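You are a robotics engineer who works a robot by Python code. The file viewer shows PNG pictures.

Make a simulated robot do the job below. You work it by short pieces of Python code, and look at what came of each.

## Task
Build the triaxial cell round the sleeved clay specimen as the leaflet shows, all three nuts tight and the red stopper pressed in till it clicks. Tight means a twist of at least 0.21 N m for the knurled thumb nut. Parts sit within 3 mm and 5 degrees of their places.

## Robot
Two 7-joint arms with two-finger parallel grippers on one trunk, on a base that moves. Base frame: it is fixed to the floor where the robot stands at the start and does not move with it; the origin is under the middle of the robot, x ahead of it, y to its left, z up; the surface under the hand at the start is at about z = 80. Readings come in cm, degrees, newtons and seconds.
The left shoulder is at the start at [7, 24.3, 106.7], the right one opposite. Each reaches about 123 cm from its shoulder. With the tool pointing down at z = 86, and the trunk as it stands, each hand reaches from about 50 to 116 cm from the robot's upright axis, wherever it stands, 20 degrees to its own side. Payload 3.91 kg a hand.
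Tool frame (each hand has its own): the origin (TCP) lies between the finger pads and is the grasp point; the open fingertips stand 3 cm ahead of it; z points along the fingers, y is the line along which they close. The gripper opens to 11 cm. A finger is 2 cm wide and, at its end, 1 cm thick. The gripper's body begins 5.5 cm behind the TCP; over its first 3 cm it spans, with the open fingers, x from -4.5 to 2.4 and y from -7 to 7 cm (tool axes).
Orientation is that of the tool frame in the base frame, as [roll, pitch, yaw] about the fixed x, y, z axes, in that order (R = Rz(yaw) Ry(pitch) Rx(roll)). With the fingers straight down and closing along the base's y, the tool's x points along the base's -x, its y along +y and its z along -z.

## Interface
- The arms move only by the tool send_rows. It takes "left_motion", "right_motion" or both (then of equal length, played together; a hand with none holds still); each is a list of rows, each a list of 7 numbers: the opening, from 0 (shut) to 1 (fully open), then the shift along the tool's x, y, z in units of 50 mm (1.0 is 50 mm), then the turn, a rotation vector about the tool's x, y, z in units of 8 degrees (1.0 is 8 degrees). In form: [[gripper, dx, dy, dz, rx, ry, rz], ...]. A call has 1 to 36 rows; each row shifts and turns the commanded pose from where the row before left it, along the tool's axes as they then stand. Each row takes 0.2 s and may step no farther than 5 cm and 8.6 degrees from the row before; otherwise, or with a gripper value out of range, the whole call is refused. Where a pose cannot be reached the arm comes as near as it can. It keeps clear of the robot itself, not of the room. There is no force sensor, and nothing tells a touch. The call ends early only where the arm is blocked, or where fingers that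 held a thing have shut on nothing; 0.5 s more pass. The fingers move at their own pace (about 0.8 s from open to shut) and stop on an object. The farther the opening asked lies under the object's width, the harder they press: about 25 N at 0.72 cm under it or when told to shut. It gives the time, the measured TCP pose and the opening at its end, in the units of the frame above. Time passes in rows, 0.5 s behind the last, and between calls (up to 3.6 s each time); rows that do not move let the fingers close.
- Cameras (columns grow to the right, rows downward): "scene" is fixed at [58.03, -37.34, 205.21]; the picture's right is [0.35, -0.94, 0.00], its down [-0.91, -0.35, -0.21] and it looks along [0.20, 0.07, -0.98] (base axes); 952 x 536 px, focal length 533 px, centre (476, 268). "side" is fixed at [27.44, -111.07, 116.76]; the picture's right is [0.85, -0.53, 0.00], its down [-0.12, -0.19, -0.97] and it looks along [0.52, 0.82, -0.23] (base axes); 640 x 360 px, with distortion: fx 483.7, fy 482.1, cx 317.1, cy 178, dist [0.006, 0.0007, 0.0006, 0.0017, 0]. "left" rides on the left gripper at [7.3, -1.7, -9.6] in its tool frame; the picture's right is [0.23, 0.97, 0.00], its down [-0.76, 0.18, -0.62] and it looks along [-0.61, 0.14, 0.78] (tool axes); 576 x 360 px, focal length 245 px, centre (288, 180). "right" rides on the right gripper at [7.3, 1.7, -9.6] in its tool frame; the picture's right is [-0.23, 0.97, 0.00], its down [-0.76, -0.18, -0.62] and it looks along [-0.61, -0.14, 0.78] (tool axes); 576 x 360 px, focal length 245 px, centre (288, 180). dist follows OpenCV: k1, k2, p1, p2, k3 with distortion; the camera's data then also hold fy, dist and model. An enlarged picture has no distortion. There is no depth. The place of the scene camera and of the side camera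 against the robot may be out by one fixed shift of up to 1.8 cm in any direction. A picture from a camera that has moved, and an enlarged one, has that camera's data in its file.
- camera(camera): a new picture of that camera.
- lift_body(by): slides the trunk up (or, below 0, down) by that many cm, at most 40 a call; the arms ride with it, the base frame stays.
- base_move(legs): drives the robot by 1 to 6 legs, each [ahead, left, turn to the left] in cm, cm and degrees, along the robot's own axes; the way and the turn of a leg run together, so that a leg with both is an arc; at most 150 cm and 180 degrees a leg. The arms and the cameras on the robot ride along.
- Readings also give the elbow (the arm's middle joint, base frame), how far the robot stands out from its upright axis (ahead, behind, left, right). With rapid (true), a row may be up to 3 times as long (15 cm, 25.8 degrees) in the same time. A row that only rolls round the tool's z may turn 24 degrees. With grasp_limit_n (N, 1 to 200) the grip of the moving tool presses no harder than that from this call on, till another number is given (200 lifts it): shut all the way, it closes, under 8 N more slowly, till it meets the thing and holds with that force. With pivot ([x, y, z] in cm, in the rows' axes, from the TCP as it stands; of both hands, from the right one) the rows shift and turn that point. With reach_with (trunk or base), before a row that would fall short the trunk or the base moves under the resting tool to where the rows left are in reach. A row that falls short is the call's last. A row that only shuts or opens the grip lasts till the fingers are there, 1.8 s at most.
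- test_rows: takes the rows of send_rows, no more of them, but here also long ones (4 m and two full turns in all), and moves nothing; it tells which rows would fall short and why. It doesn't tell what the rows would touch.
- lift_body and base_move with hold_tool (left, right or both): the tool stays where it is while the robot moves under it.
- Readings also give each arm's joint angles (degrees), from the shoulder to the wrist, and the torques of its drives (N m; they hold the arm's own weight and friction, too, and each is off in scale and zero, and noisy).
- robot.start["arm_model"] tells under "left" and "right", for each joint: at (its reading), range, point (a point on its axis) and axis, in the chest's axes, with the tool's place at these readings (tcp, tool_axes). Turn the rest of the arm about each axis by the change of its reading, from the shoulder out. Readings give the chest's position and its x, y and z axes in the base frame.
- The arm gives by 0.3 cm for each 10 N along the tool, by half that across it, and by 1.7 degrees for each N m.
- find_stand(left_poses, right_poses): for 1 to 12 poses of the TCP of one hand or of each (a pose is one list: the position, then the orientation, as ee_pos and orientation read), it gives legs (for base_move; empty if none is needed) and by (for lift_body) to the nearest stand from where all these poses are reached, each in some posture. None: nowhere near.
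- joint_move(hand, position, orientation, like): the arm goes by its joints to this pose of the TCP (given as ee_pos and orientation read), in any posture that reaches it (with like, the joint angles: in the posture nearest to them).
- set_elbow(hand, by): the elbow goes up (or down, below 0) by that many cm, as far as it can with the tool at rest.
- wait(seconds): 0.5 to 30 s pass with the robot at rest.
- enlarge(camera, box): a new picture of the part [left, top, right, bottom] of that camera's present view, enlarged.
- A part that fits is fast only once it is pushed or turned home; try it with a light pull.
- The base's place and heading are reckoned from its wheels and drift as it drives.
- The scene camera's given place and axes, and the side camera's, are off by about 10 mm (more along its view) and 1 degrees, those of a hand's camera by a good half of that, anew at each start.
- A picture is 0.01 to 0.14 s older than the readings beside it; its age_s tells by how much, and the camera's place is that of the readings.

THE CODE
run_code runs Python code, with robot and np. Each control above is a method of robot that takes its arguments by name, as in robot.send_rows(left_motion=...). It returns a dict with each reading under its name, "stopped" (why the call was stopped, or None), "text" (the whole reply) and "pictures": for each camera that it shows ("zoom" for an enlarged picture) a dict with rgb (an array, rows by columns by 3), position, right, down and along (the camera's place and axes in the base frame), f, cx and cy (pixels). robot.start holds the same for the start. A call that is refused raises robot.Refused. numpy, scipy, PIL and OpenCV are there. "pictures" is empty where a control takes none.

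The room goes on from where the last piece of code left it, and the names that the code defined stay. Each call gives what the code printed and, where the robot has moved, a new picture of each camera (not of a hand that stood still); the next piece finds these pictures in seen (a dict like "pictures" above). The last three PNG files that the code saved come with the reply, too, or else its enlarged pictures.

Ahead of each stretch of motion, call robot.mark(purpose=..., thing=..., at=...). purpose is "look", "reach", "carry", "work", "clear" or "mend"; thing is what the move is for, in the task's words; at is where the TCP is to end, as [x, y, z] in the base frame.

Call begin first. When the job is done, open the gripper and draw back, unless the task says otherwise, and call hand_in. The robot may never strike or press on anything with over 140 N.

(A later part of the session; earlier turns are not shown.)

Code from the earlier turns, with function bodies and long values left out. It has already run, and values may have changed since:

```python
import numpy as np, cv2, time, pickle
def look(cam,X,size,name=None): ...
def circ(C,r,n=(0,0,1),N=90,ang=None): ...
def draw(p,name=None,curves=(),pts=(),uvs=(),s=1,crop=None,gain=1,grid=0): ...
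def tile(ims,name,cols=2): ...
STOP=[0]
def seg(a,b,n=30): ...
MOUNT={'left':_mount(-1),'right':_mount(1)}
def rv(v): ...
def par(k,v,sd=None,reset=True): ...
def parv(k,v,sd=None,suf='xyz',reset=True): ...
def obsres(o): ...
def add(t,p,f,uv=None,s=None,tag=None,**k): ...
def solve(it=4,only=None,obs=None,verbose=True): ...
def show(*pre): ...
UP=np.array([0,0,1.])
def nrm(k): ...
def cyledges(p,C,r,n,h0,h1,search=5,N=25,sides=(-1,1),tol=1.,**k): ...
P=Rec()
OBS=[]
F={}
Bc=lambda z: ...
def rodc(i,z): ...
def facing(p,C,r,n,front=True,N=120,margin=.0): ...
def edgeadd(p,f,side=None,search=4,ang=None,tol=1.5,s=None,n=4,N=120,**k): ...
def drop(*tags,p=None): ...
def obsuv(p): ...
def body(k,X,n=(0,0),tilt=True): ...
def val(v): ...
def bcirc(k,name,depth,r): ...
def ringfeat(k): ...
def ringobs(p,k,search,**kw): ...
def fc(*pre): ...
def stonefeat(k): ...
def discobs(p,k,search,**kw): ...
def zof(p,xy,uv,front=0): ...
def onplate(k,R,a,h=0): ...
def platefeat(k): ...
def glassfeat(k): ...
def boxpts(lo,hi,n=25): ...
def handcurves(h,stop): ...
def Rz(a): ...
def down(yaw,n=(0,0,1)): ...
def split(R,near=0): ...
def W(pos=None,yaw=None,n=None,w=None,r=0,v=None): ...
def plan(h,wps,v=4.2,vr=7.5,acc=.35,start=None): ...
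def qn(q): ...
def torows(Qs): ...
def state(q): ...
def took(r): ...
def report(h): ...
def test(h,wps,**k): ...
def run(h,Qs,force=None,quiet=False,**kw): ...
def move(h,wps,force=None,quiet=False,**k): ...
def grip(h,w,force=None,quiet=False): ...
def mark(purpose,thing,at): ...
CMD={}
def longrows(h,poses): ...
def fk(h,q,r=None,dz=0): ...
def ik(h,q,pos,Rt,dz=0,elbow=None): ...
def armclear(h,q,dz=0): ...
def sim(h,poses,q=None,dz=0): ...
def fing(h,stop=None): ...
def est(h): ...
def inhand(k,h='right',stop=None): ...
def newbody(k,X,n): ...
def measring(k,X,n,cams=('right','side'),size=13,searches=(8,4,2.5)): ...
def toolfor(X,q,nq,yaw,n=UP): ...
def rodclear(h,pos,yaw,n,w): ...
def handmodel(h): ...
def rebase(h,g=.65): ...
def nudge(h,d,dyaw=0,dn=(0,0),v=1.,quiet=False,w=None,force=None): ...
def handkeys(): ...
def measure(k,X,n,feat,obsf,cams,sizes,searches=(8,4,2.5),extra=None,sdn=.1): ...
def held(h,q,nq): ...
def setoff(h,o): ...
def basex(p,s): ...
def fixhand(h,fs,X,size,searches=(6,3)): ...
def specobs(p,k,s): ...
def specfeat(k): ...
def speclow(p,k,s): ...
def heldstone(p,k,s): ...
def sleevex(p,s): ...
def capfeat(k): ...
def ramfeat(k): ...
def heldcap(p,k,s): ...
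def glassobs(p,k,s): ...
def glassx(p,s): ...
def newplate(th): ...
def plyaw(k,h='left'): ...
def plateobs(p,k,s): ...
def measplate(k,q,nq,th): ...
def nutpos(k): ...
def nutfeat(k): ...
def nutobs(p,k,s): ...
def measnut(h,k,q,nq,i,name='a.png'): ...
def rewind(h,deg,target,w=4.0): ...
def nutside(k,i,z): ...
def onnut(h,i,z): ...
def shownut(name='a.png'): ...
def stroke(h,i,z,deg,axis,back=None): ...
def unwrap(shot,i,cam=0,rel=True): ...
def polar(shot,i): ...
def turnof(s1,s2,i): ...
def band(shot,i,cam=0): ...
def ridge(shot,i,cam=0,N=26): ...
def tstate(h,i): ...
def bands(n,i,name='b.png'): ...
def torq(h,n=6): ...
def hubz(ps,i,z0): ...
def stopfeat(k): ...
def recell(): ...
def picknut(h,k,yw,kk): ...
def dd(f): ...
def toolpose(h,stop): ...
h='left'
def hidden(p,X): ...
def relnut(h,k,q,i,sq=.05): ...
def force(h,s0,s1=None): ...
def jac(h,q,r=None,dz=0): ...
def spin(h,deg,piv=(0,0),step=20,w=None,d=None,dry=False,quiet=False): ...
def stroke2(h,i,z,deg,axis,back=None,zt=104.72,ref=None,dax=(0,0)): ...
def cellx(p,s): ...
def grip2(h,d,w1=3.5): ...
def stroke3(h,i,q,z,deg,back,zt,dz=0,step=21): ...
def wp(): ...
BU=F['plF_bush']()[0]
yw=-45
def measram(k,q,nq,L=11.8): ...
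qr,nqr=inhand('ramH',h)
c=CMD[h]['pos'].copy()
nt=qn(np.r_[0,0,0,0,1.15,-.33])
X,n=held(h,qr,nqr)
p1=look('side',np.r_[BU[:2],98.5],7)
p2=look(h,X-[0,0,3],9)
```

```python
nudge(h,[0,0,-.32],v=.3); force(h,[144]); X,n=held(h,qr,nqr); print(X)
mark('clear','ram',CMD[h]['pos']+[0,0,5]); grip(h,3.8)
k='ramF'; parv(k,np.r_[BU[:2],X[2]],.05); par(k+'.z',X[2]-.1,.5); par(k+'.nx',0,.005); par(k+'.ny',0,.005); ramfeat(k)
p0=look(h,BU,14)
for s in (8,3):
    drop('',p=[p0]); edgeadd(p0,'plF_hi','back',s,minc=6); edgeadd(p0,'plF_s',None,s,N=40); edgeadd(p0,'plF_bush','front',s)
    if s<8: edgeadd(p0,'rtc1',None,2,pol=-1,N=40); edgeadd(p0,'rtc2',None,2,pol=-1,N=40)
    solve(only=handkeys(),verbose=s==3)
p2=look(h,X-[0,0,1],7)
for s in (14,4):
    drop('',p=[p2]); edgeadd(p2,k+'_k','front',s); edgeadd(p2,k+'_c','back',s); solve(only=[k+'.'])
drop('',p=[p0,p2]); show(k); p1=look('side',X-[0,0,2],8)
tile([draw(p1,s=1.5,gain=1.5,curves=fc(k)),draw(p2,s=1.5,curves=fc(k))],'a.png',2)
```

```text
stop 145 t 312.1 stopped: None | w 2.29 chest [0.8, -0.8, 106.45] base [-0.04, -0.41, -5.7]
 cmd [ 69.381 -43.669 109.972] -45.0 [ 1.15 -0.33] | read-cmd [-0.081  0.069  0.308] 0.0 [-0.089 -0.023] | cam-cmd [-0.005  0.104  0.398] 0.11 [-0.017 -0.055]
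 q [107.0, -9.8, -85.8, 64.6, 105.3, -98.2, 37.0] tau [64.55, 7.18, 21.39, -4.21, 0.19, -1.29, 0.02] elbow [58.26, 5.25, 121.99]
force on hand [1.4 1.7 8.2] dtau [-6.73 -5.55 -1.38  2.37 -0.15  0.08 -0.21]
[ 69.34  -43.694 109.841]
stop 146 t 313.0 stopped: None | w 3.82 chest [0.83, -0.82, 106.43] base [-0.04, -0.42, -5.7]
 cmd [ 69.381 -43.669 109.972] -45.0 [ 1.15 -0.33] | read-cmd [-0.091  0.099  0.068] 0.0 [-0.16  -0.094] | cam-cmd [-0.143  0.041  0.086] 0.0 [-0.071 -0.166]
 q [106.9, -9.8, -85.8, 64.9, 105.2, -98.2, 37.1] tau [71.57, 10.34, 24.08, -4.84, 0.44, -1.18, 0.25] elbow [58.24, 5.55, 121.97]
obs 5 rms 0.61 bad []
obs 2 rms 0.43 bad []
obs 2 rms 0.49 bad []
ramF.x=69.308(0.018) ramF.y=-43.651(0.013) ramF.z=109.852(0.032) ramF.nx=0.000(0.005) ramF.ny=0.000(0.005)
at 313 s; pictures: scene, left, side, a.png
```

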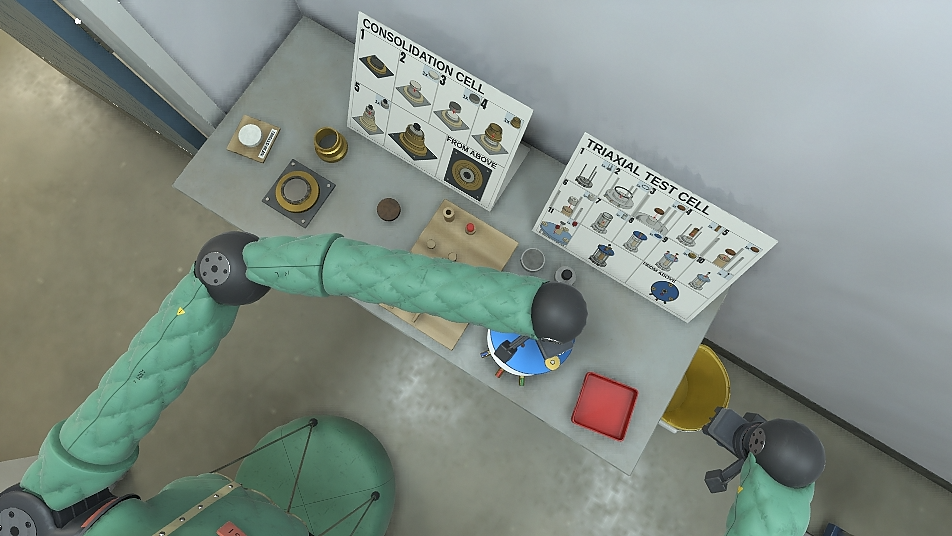

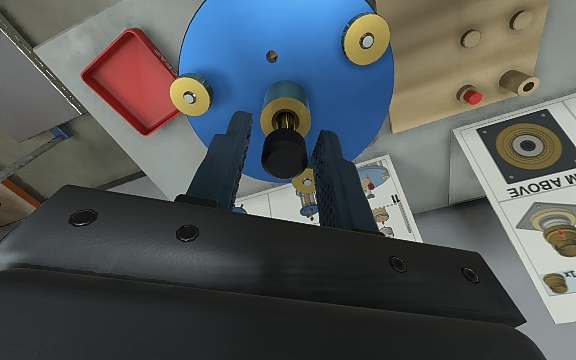

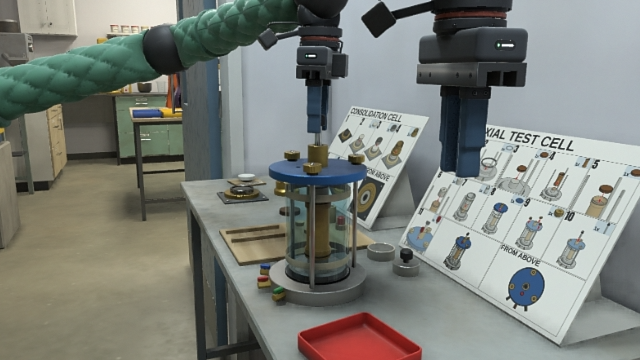

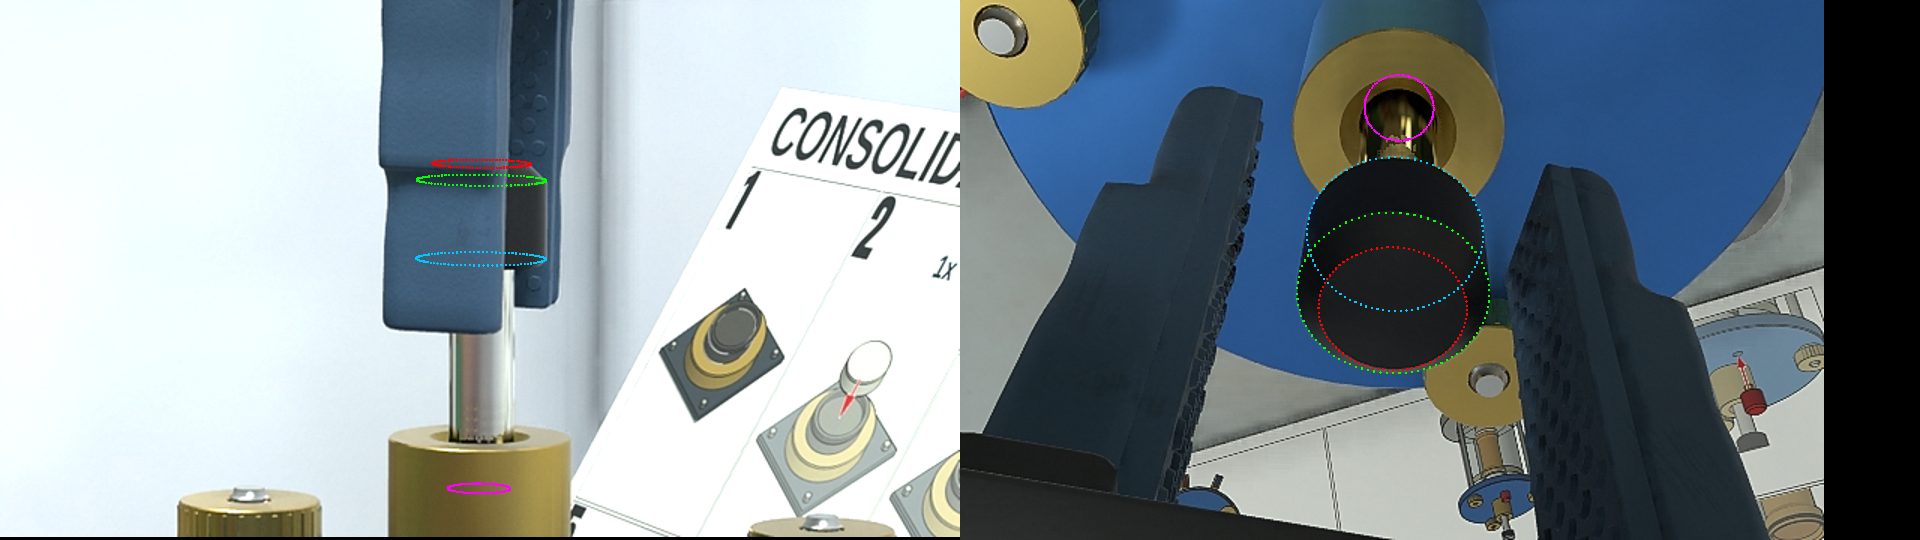

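```python
t,R=toolpose(h,STOP[0]); p1=look('side',t+[0,0,3],17)
box=lambda x0,x1,y,z: np.vstack([seg(t+R@a,t+R@b,20) for a,b in zip([[x0,-y,z],[x1,-y,z],[x1,y,z],[x0,y,z]],[[x1,-y,z],[x1,y,z],[x0,y,z],[x0,-y,z]])])
p2=look('side',np.r_[BU[:2],97.5],6)
print([k for k in F if k.startswith(('cap','cp','c'))])
old=[o['p'] for o in OBS if o['p'] is not None and str(o['tag']).startswith('cap') and o['p']['cam'] in MOUNT]
print([(p['id'],p['cam'],round(p['f'])) for p in old])
tile([draw(p1,s=2.4,gain=1.6,crop=(150,0,490,360),curves=[box(-2.4,2.4,5.35,-5.5),box(-4.5,-2.4,2.2,-5.5)]+fing(h)),draw(p2,s=2.4,gain=1.8,crop=(150,0,490,360),curves=[circ(Bc(98.04),1.7),circ(Bc(97.84),1.9)])]+[draw(p,s=1.4) for p in old[-1:]],'a.png',2)
```

```text
['cap_d', 'cap_b', 'cap_ax', 'cap_t', 'cp2_d', 'cp2_b', 'cp2_ax', 'cp2_t', 'cp3_d', 'cp3_b', 'cp3_ax', 'cp3_t']
[(32, 'left', 890), (184, 'left', 793), (184, 'left', 793), (184, 'left', 793), (189, 'left', 671), (189, 'left', 671)]
at 313 s; pictures: a.png
```

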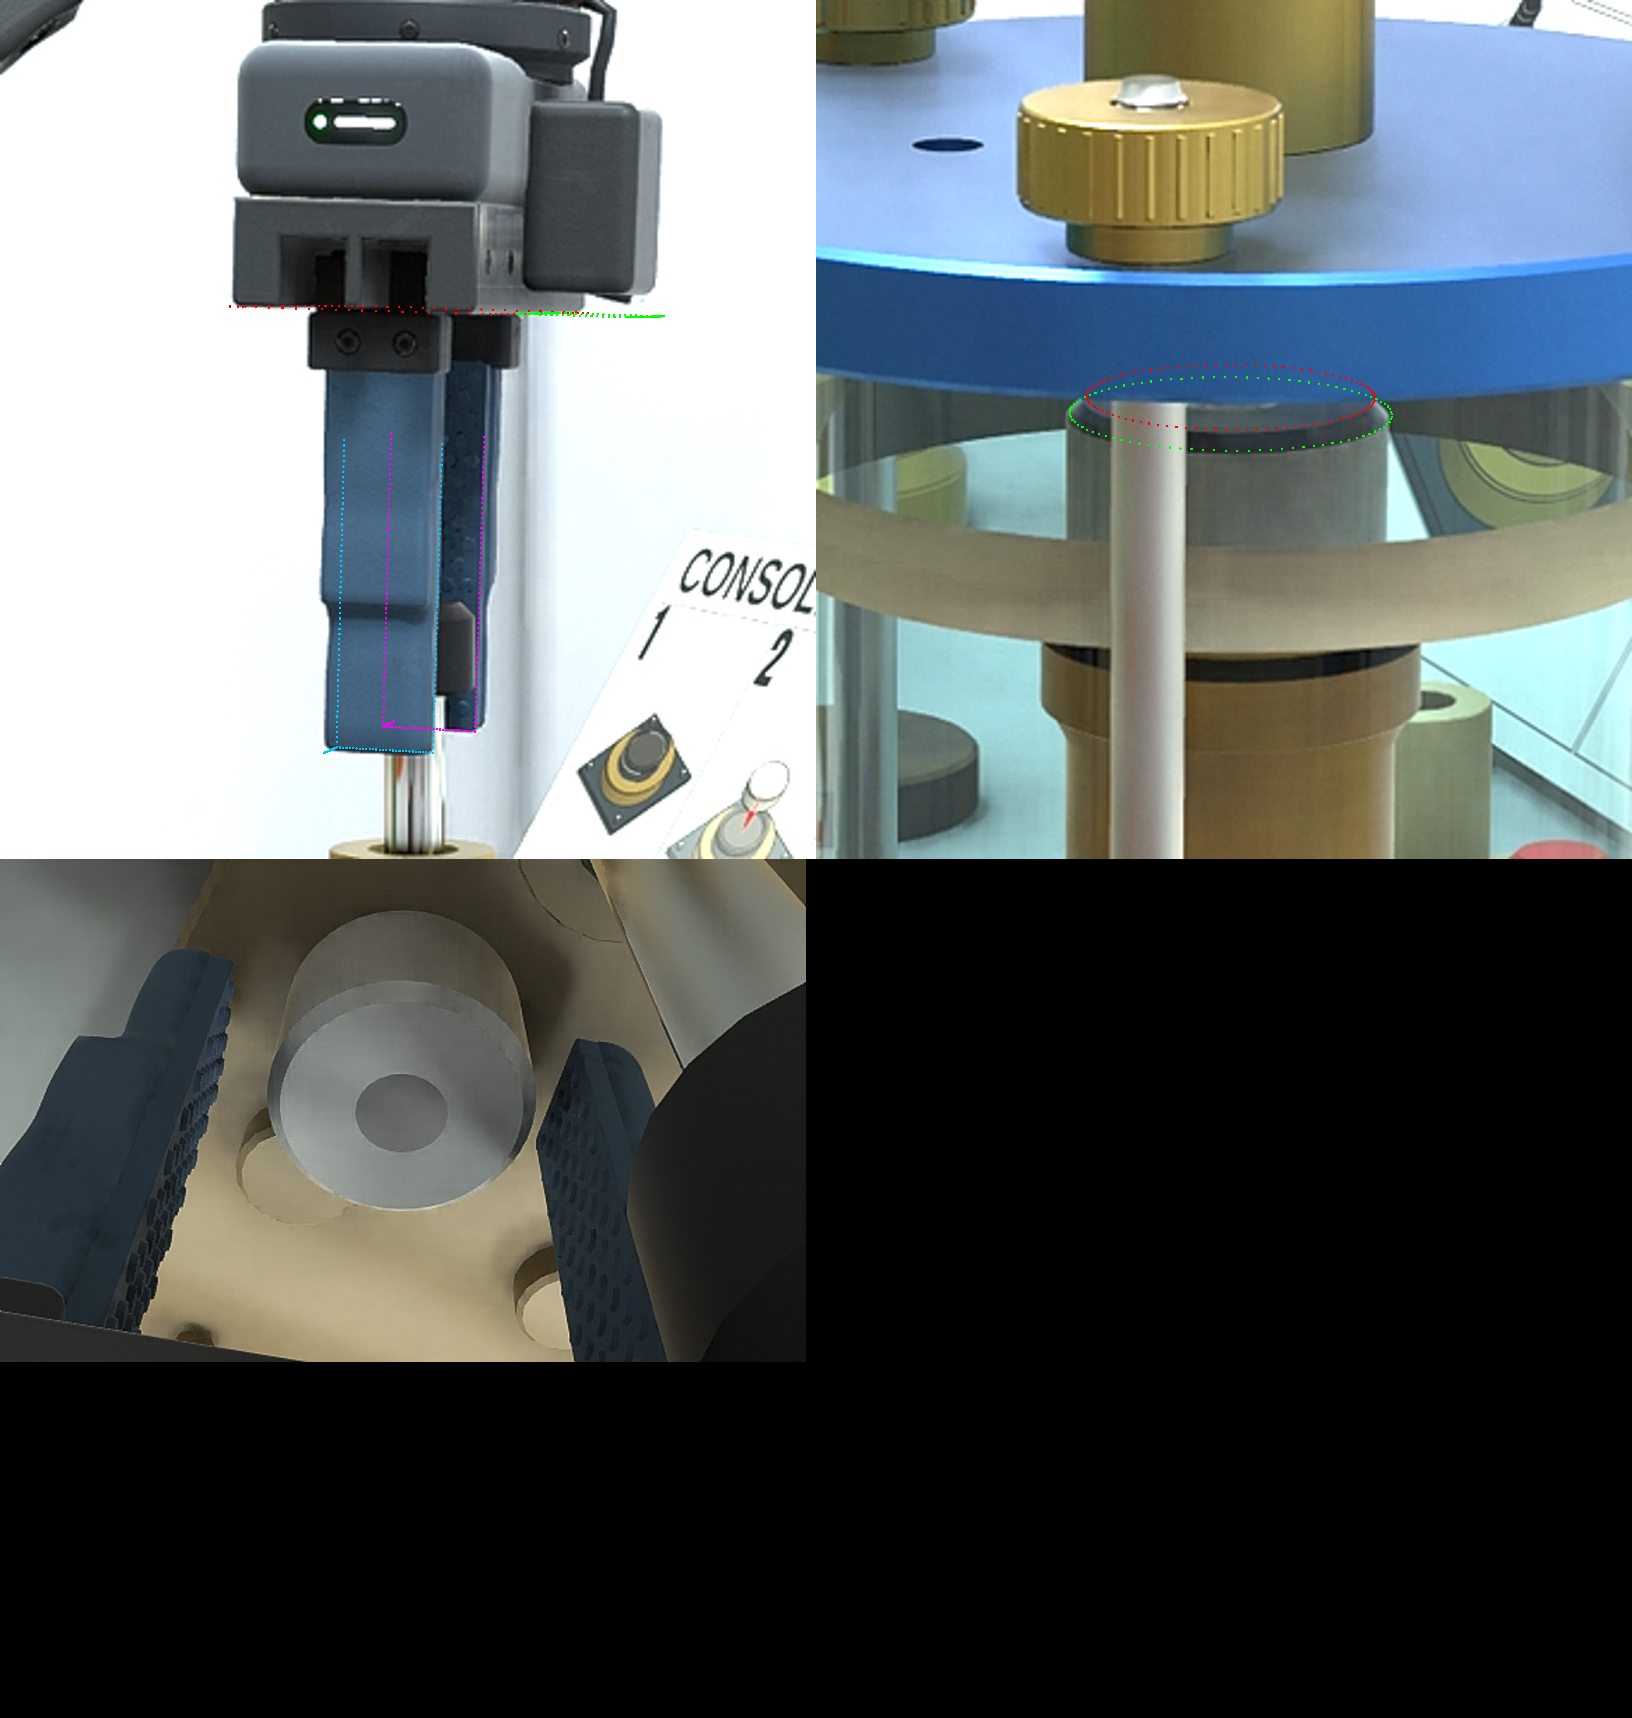

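```python
ST=P.v('st'); HO=F['plF_s']()[0]; az=np.degrees(np.arctan2(*(HO-BU)[1::-1])); print(ST,nrm('st'),HO,az); yw=-15
c=CMD[h]['pos'].copy(); G=ST-down(yw)@[-.12,0,1.8]; H=G+[0,0,2.4]
wps=[W(c+[0,0,4.8],-45,UP,r=1.3),W([87,-25,108],-22,UP,w=3.5,r=9),W(H+[0,0,4],yw,UP,r=3),W(H,yw,UP)]
r=test(h,wps)
if 'every row' in r['text']:
    mark('reach','red stopper',G); move(h,wps)
    p1=fixhand(h,[('st_b','front'),('st_c','back')],ST,6,searches=(25,8,4)); t,R=toolpose(h,STOP[0]); print(R.T@(ST-t))
    p2=look('side',BU,14)
    tile([draw(p1,curves=fc('st_'),s=1.6,gain=1.2),draw(p2,curves=fc('ramF'),s=1.45)],'a.png',2)
```

```text
[ 88.862 -22.932  84.036] [0. 0. 1.] [ 66.021 -42.792 101.225] 165.08613965946122
16 rows: every row is in reach
stop 147 t 317.4 stopped: None | w 3.49 chest [1.0, -0.7, 106.15] base [-0.04, -0.42, -5.7]
 cmd [ 88.746 -22.901  88.236] -15.0 [0. 0.] | read-cmd [ 0.194 -0.029  0.114] -0.0 [ 0.264 -0.174] | cam-cmd [ 0.106 -0.044  0.216] -0.02 [ 0.208 -0.082]
 q [95.3, 7.4, -96.5, 67.0, 96.9, -86.3, 49.9] tau [79.94, -0.58, 24.07, -3.2, 0.13, -1.1, 0.47] elbow [63.61, 21.36, 110.79]
obs 2 rms 0.42 bad []
[-0.003  0.097  4.307]
at 317 s; pictures: scene, left, side, a.png
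```

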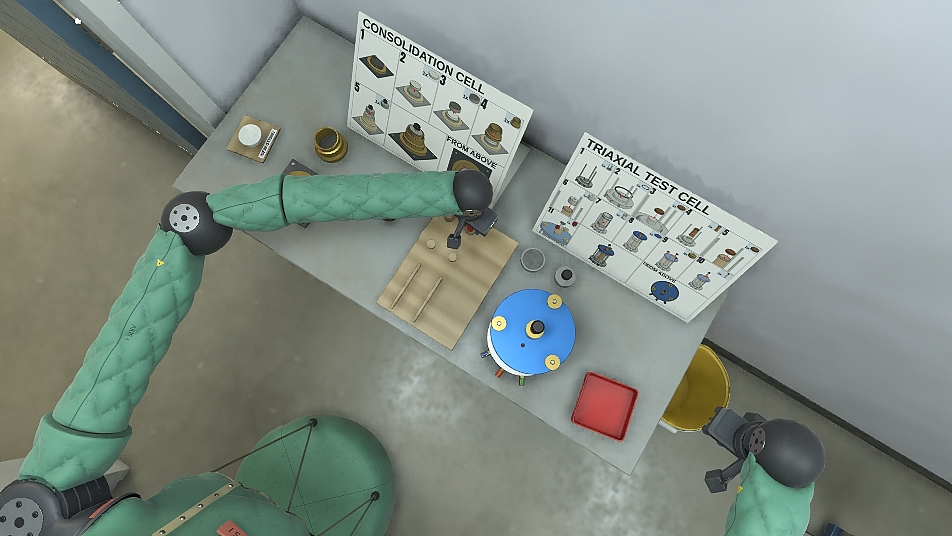

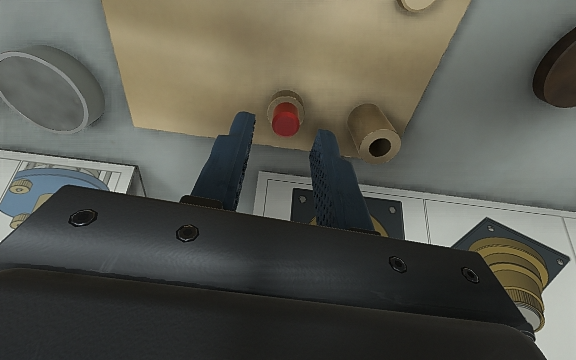

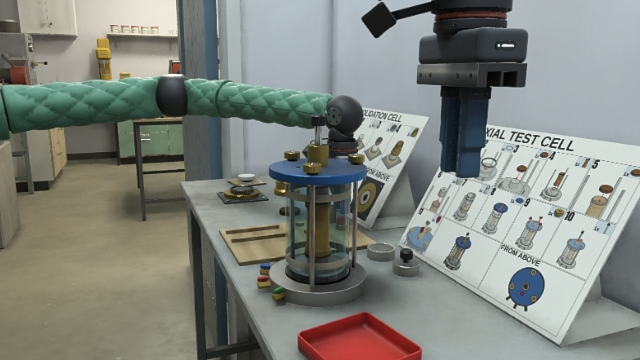

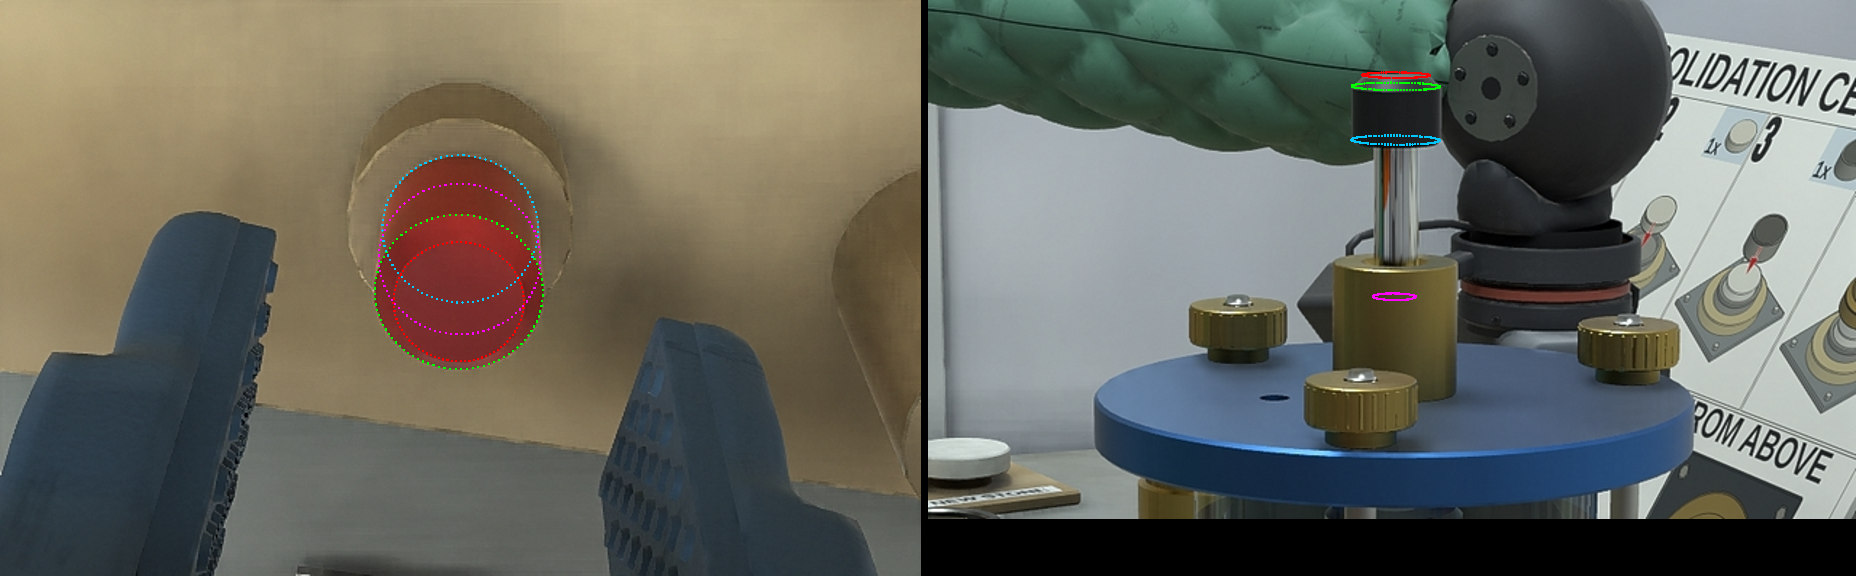

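```python
pc=recell(); HO=F['plF_s']()[0]; BU=F['plF_bush']()[0]
rebase(h,.75); move(h,[W(G,yw,UP)],v=1.3)
p1=fixhand(h,[('st_b','front'),('st_c','back')],ST,5,searches=(20,8,4)); t,R=toolpose(h,STOP[0]); q=R.T@(ST-t); print(q)
if abs(q[0]+.1)<.25 and abs(q[1])<.2 and 1.55<q[2]<2.05:
    grip(h,0,force=40); t,R=toolpose(h,STOP[0])
    k='stG'; parv(k,t+R@[q[0],0,q[2]],.07); par(k+'.nx',0,.01); par(k+'.ny',0,.01); stopfeat(k); p2=look(h,ST,5)
    for s in (12,4):
        drop('',p=[p2]); edgeadd(p2,k+'_b','front',s); edgeadd(p2,k+'_c','back',s); solve(only=[k+'.'])
    drop('',p=[p2]); qs,nqs=inhand(k,h); print(qs,nqs)
    tile([draw(p1,curves=fc('st_'),s=1.6,gain=1.2),draw(p2,curves=fc(k),s=1.6,gain=1.2)],'a.png',2)
```

```text
rtc0 scene d [ 0.001 -0.     0.   ] r 0.303 (0.302) n 40
rtc1 scene d [-0.     0.001  0.   ] r 0.305 (0.302) n 40
rtc2 scene d [-0.  0.  0.] r 0.303 (0.302) n 40
obs 7 rms 0.53 bad []
cell moved [ 0.     0.    -0.001  0.001 -0.001 -0.006]
 err [ 0.105 -0.131  0.107 -0.014  0.228 -0.09 ] offset in all [ 0.343  0.102 -0.014 -0.668  0.081 -0.323]
stop 148 t 319.0 stopped: None | w 3.49 chest [1.01, -0.69, 106.15] base [-0.04, -0.42, -5.7]
 cmd [ 88.746 -22.901  85.836] -15.0 [0. 0.] | read-cmd [-0.016  0.191  0.004] -0.0 [ 0.264 -0.174] | cam-cmd [0.075 0.181 0.026] -0.03 [ 0.211 -0.122]
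 q [93.7, 7.7, -96.8, 67.4, 95.6, -85.2, 50.1] tau [80.12, -1.63, 24.09, -0.57, 0.17, -0.97, 0.26] elbow [63.37, 21.4, 109.03]
obs 2 rms 0.58 bad []
[-0.142 -0.107  1.727]
stop 149 t 319.5 stopped: None | w 1.67 chest [1.0, -0.69, 106.15] base [-0.04, -0.42, -5.7]
 cmd [ 88.746 -22.901  85.836] -15.0 [0. 0.] | read-cmd [-0.066  0.151  0.024] -0.1 [0.078 0.29 ] | cam-cmd [0.025 0.147 0.052] 0.07 [0.097 0.278]
 q [93.6, 7.8, -96.7, 67.7, 95.5, -84.8, 50.2] tau [79.88, -0.37, 24.04, -2.11, 0.41, -1.03, 0.36] elbow [63.39, 21.64, 109.04]
obs 2 rms 2.53 bad [('stG_c', 'left', 598, np.float64(3.5))]
obs 2 rms 1.67 bad [('stG_c', 'left', 598, np.float64(2.1))]
[-0.227  0.029  1.894] [ 0.016  0.007 -1.   ]
at 320 s; pictures: scene, left, side, a.png
```

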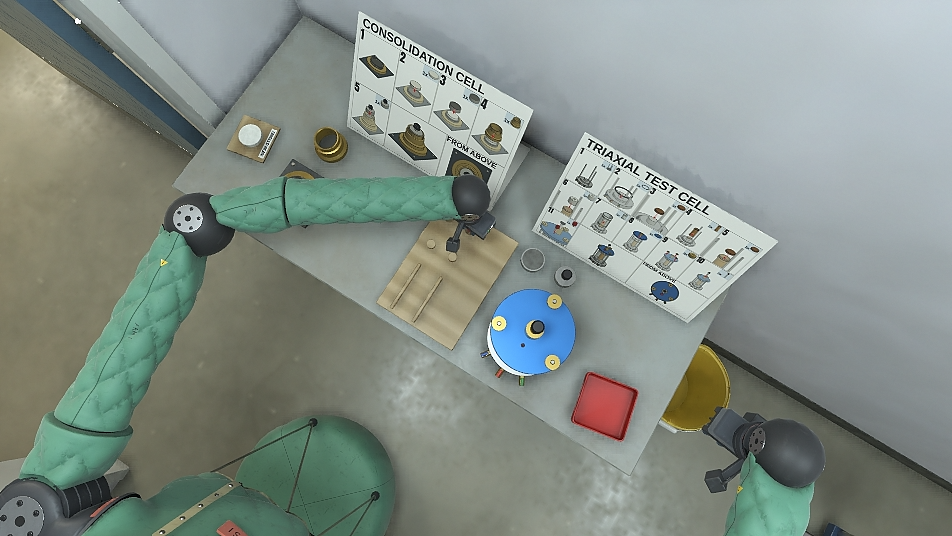

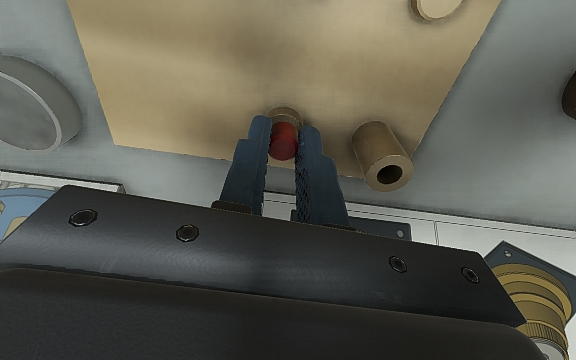

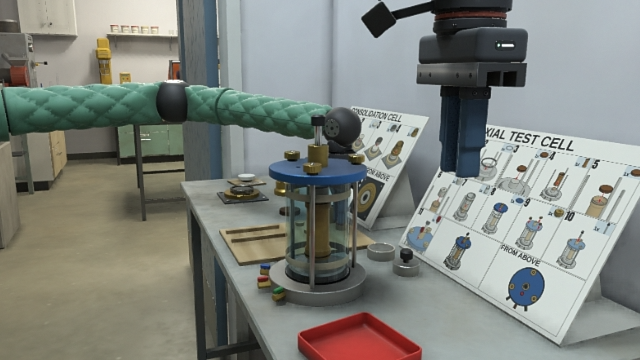

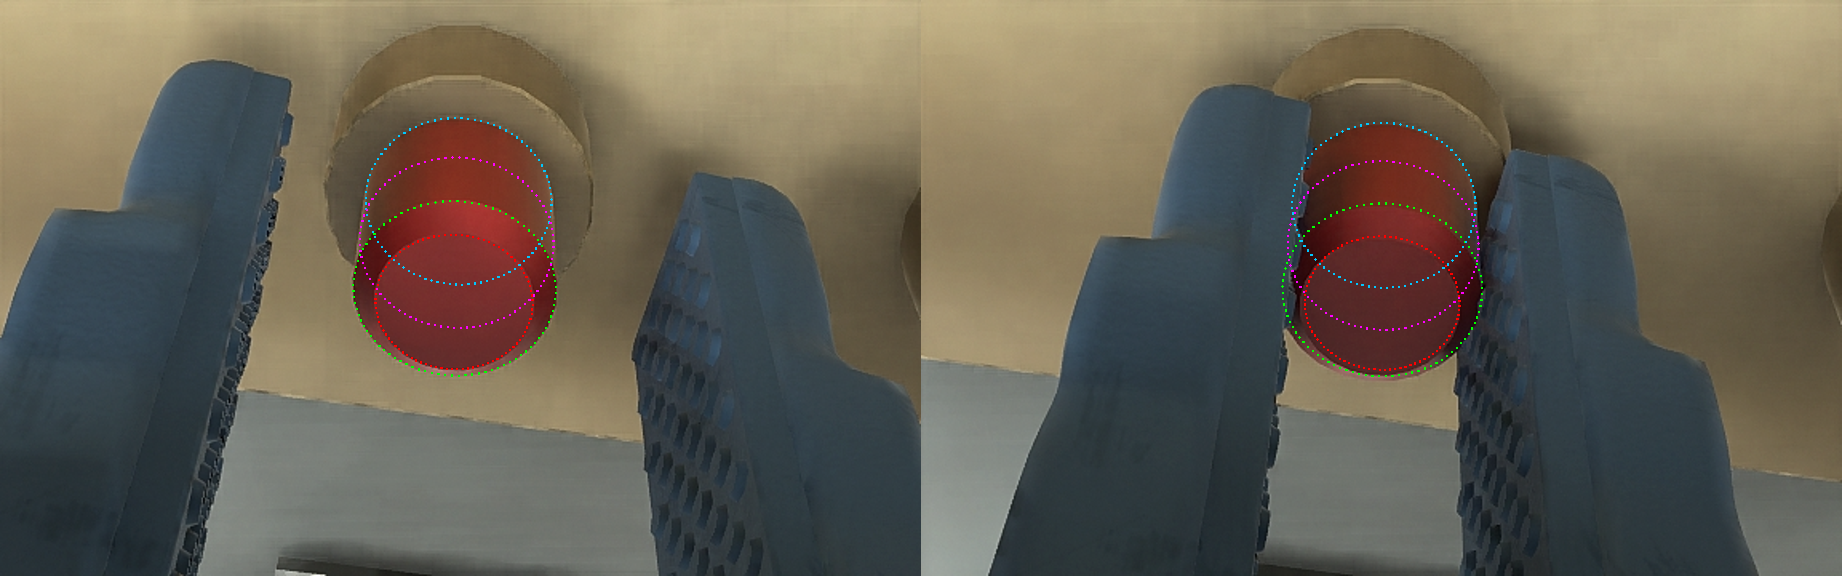

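```python
qs=np.array([-.17,0,1.76]); nqs=np.array([0,0,-1.]); c=CMD[h]['pos'].copy()
T=HO+[0,0,1.79+1.25+.6]-down(yw)@qs+[.1,-.1,0]
wps=[W(c+[0,0,3.5],yw,UP,r=1.5),W([84,-24,110.5],yw,UP,r=9),W([66.6,-34.5,111],yw,UP,r=4),W(T+[-.3,.08,2.6],yw,UP,r=1.8),W(T,yw,UP)]
pl=plan(h,wps); print(type(pl),len(pl))
rows=pl[0] if isinstance(pl,tuple) else pl
def along(h,rows,sub=4):
    t=CMD[h]['pos'].copy(); R=down(CMD[h]['yaw'],CMD[h]['n']); out=[]
    for r in rows:
        for f in np.arange(1,sub+1)/sub: out.append((t+R@np.array(r[1:4])*5*f,R@rv(np.radians(np.array(r[4:7])*8*f))))
        t,R=out[-1]
    return out
def cellclear(t,R,w,load=True):
    pts=np.vstack([boxpts([-2.4,-5.35,-10.2],[2.4,5.35,-5.5],40),boxpts([-4.5,-2.2,-10.2],[-2.4,2.2,-5.9])]+[boxpts([-1.2,s*w/2,-5.5],[1.2,s*(w/2+1.5),3]) for s in(-1,1)]+[boxpts([-1.4,s*w/2,-5.5],[1.4,s*(w/2+2),-4.2]) for s in(-1,1)]+([boxpts([-1,-.9,2],[.8,.9,3.6]),boxpts([-.6,-.4,3],[.3,.4,4.8])] if load else []))
    X=t+pts@R.T; o=[]
    for C,r,z in [(BU,1.18,109.85),(BU,1.7,104.8),(BU,8.3,101.25)]+[(rodc(i,103),1.4,103.05) for i in range(3)]:
        o.append(np.hypot(np.maximum(np.linalg.norm(X[:,:2]-C[:2],axis=1)-r,0),np.maximum(X[:,2]-z,0)).min())
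    return np.array(o)
cl=np.array([cellclear(t,R,1.7) for t,R in along(h,rows)]); print(cl.min(0),cl.argmin(0),len(cl))
r=test(h,wps)
if 'every row' in r['text'] and cl.min()>.5:
    mark('carry','red stopper',HO+[0,0,3.55]); move(h,wps)
    X,n=held(h,qs,nqs); p1=look(h,X-[0,0,2],5); p2=look('side',HO+[0,0,1.3],6); 
    tile([draw(p1,curves=fc('plF_s')+[circ(X-n*1.79,.885,n)],s=1.6,gain=1.2),draw(p2,curves=fc('plF_s')+[circ(X-n*1.79,.885,n)],s=3,crop=(170,80,470,280),gain=1.4)],'a.png',2)
```

```text
<class 'numpy.ndarray'> 18
[131.892 131.478 125.084 130.039 126.994 138.659] [0 0 0 0 0 0] 72
17 rows: every row is in reach
stop 150 t 324.1 stopped: None | w 1.67 chest [0.87, -0.83, 106.6] base [-0.04, -0.42, -5.7]
 cmd [ 65.958 -42.849 106.625] -15.0 [0. 0.] | read-cmd [-0.228  0.339 -0.115] 0.1 [-0.142  0.245] | cam-cmd [-0.279  0.169 -0.127] 0.1 [-0.127  0.274]
 q [106.6, -7.1, -88.5, 74.0, 105.5, -93.2, 72.7] tau [67.64, 8.83, 24.05, -6.32, 0.35, -1.03, 0.43] elbow [58.75, 7.85, 122.28]
at 324 s; pictures: scene, left, side, a.png
```

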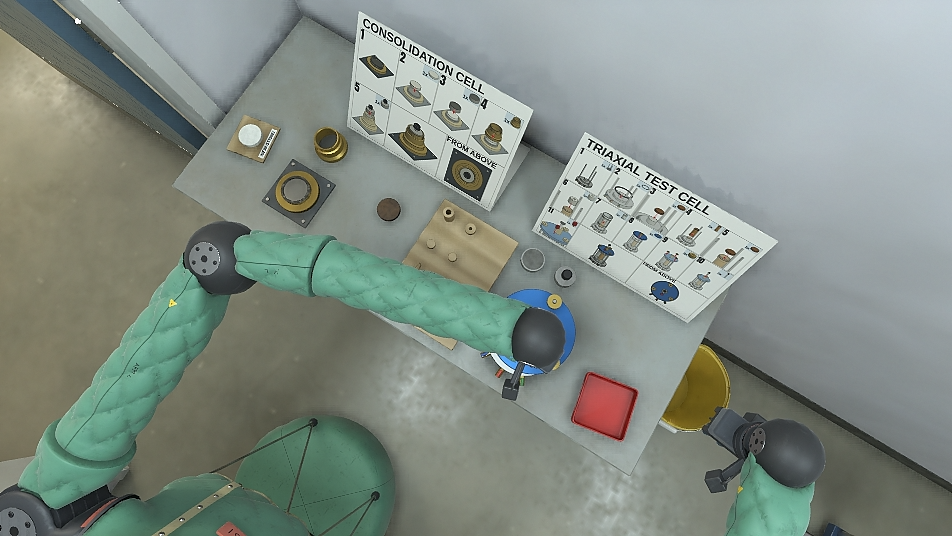

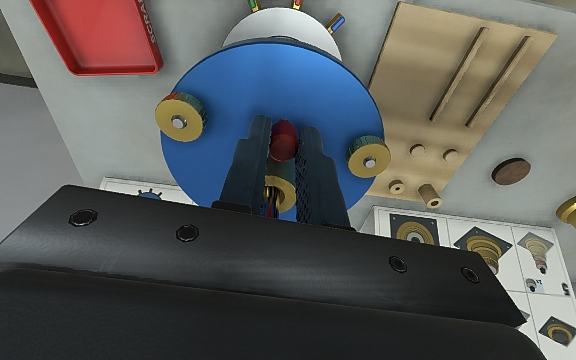

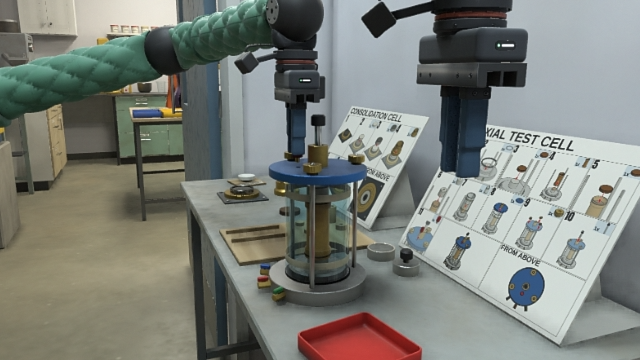

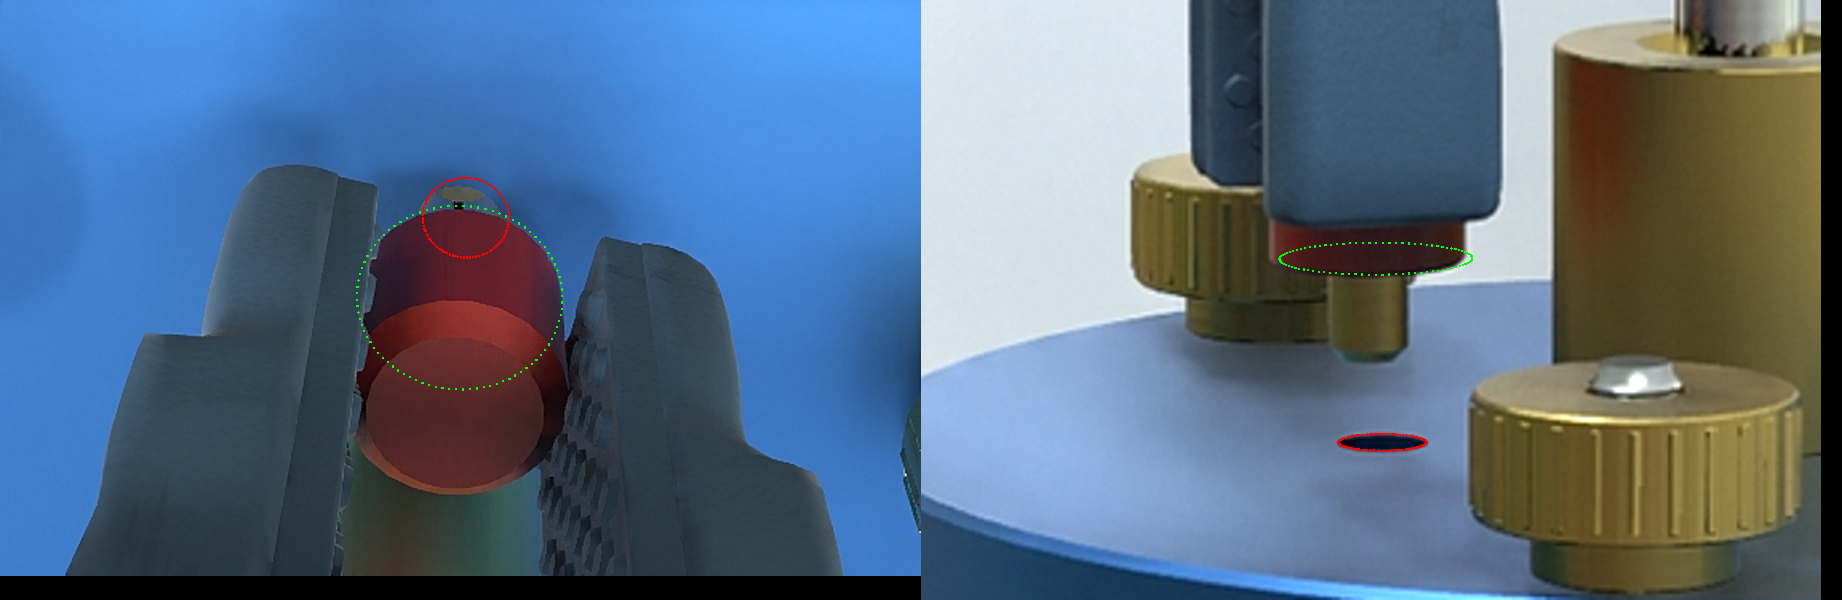

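```python
Q=np.array([pl[i]+(pl[i+1]-pl[i])*f for i in range(len(pl)-1) for f in (.25,.5,.75,1)])
cl=np.array([cellclear(s[:3],down(s[3]),1.7) for s in Q]); print(cl.min(0),cl.argmin(0),len(cl))
def fixplate():
    p0=look(h,HO+[-1,0,1],14)
    for s in (8,3):
        drop('',p=[p0]); edgeadd(p0,'plF_hi','back',s,minc=6); edgeadd(p0,'plF_lo','front',s,minc=6)
        if s<8: edgeadd(p0,'rtc1',None,2,pol=-1,N=40); edgeadd(p0,'rtc2',None,2,pol=-1,N=40)
        solve(only=handkeys(),verbose=s==3)
    return p0
def measstop(k,q,plug=True):
    p0=fixplate(); X,n=held(h,q,nqs); print('by hand',X-n*1.79-HO)
    parv(k,X,.1); par(k+'.nx',n[0],.015); par(k+'.ny',n[1],.01); stopfeat(k); bcirc(k,'_p',2.55,.36)
    p1=look(h,X-[0,0,1.5],5); p2=look('side',HO+[0,0,1.],6)
    for s in (9,4,2.5):
        drop('',p=[p1,p2]); edgeadd(p1,k+'_b','front',s); edgeadd(p1,k+'_c',None,min(s,5)); edgeadd(p1,k+'_t',None,min(s,5)); C,n=P.v(k),nrm(k)
        add('cyl',p2,k+'_b',cyledges(p2,C,P['T.r'],n,-1.77,-1.5,min(s,5),N=12),.6); edgeadd(p2,k+'_b','front',min(s,4))
        if plug: add('cyl',p2,k+'_p',cyledges(p2,C,.36,n,-2.55,-2.,min(s,5),N=15),.5)
        solve(only=[k+'.'],verbose=s<3)
    e=F[k+'_b']()[0]-HO; print('head bottom-hole',e,'plug',F[k+'_p']()[0]-HO,'tilt',np.degrees(nrm(k)[:2]),'in hand',inhand(k,h)[0])
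    tile([draw(p1,curves=fc('plF_s',k+'_b',k+'_t'),s=1.6,gain=1.4),draw(p2,curves=fc('plF_s',k+'_b') if plug else [],s=3,crop=(170,80,470,280),gain=1.4),draw(p0,curves=fc('plF_hi','rtc'),s=1.5)],'a.png',2); drop('',p=[p0,p1,p2]); SP.append((STOP[0],p1,p2)); return e
SP=[]; e=measstop('stH',qs)
```

```text
[1.202 0.682 0.575 7.738 2.323 2.489] [67 67 67 67 52 67] 68
obs 4 rms 0.83 bad []
by hand [-0.182  0.052  1.733]
obs 6 rms 1.22 bad []
head bottom-hole [-0.145  0.042  1.731] plug [-0.135  0.037  0.969] tilt [-0.752  0.327] in hand [-0.189 -0.003  1.765]
at 324 s; pictures: a.png
```

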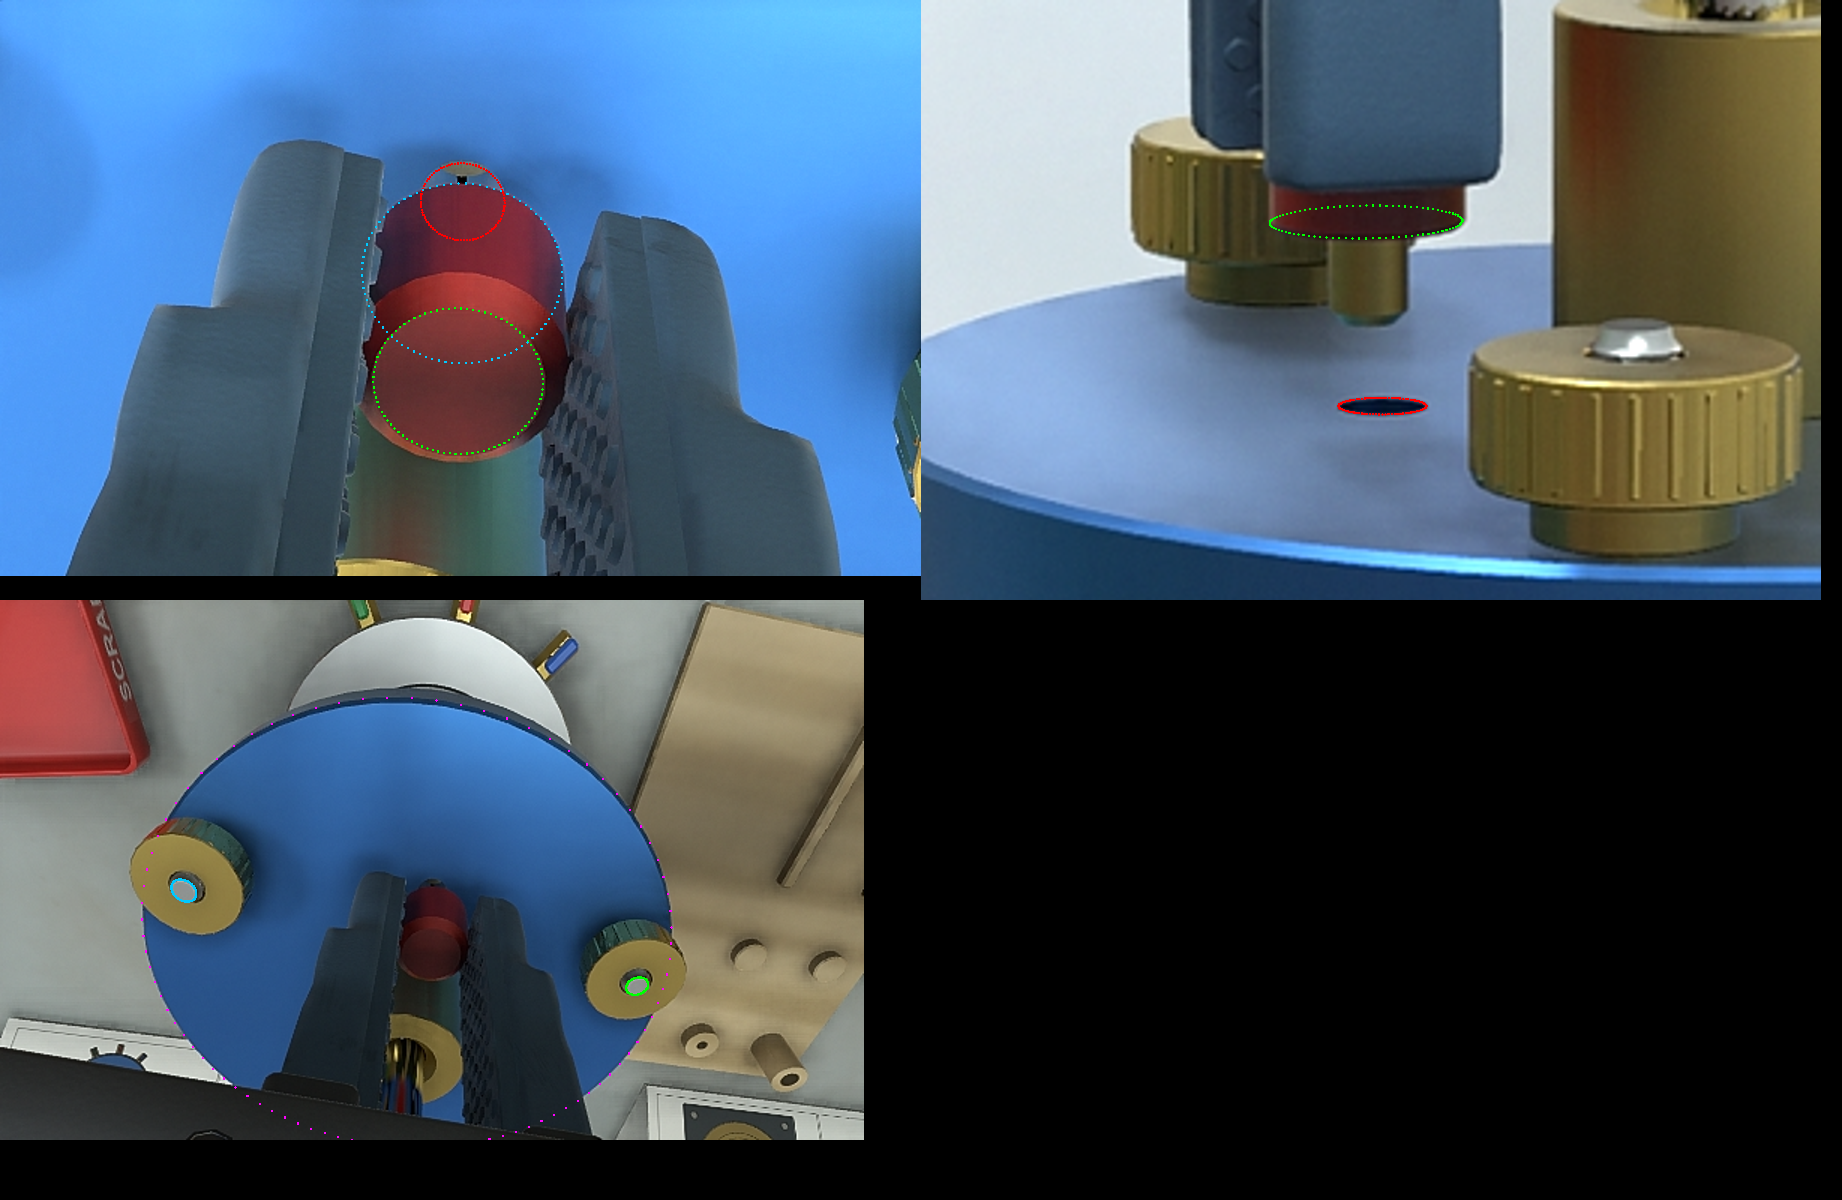

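```python
qs=inhand('stH',h)[0]
nudge(h,[.15,-.05,-.72],dn=(.45,-.25),v=.4)
e=measstop('stI',qs); force(h,[150])
```

```text
stop 151 t 325.8 stopped: None | w 1.67 chest [0.87, -0.83, 106.56] base [-0.04, -0.41, -5.7]
 cmd [ 66.108 -42.899 105.905] -15.0 [ 0.45 -0.25] | read-cmd [-0.258  0.369 -0.015] 0.1 [-0.334 -0.091] | cam-cmd [-0.346  0.118 -0.083] 0.04 [-0.242 -0.108]
 q [106.7, -7.4, -89.3, 73.6, 106.0, -93.1, 72.4] tau [67.01, 9.86, 25.14, -6.02, 0.27, -1.28, 0.32] elbow [59.15, 7.43, 121.75]
obs 4 rms 0.97 bad []
by hand [-0.058 -0.001  1.099]
obs 6 rms 1.28 bad [('stI_t', 'left', 608, np.float64(1.9))]
head bottom-hole [-0.034 -0.004  1.094] plug [-0.027 -0.002  0.332] tilt [-0.55  -0.191] in hand [-0.189 -0.001  1.772]
force on hand [ 0.1 -1.3 -0.9] dtau [-0.63  1.03  1.09  0.3  -0.08 -0.25 -0.11]
at 326 s; pictures: scene, left, side, a.png
```

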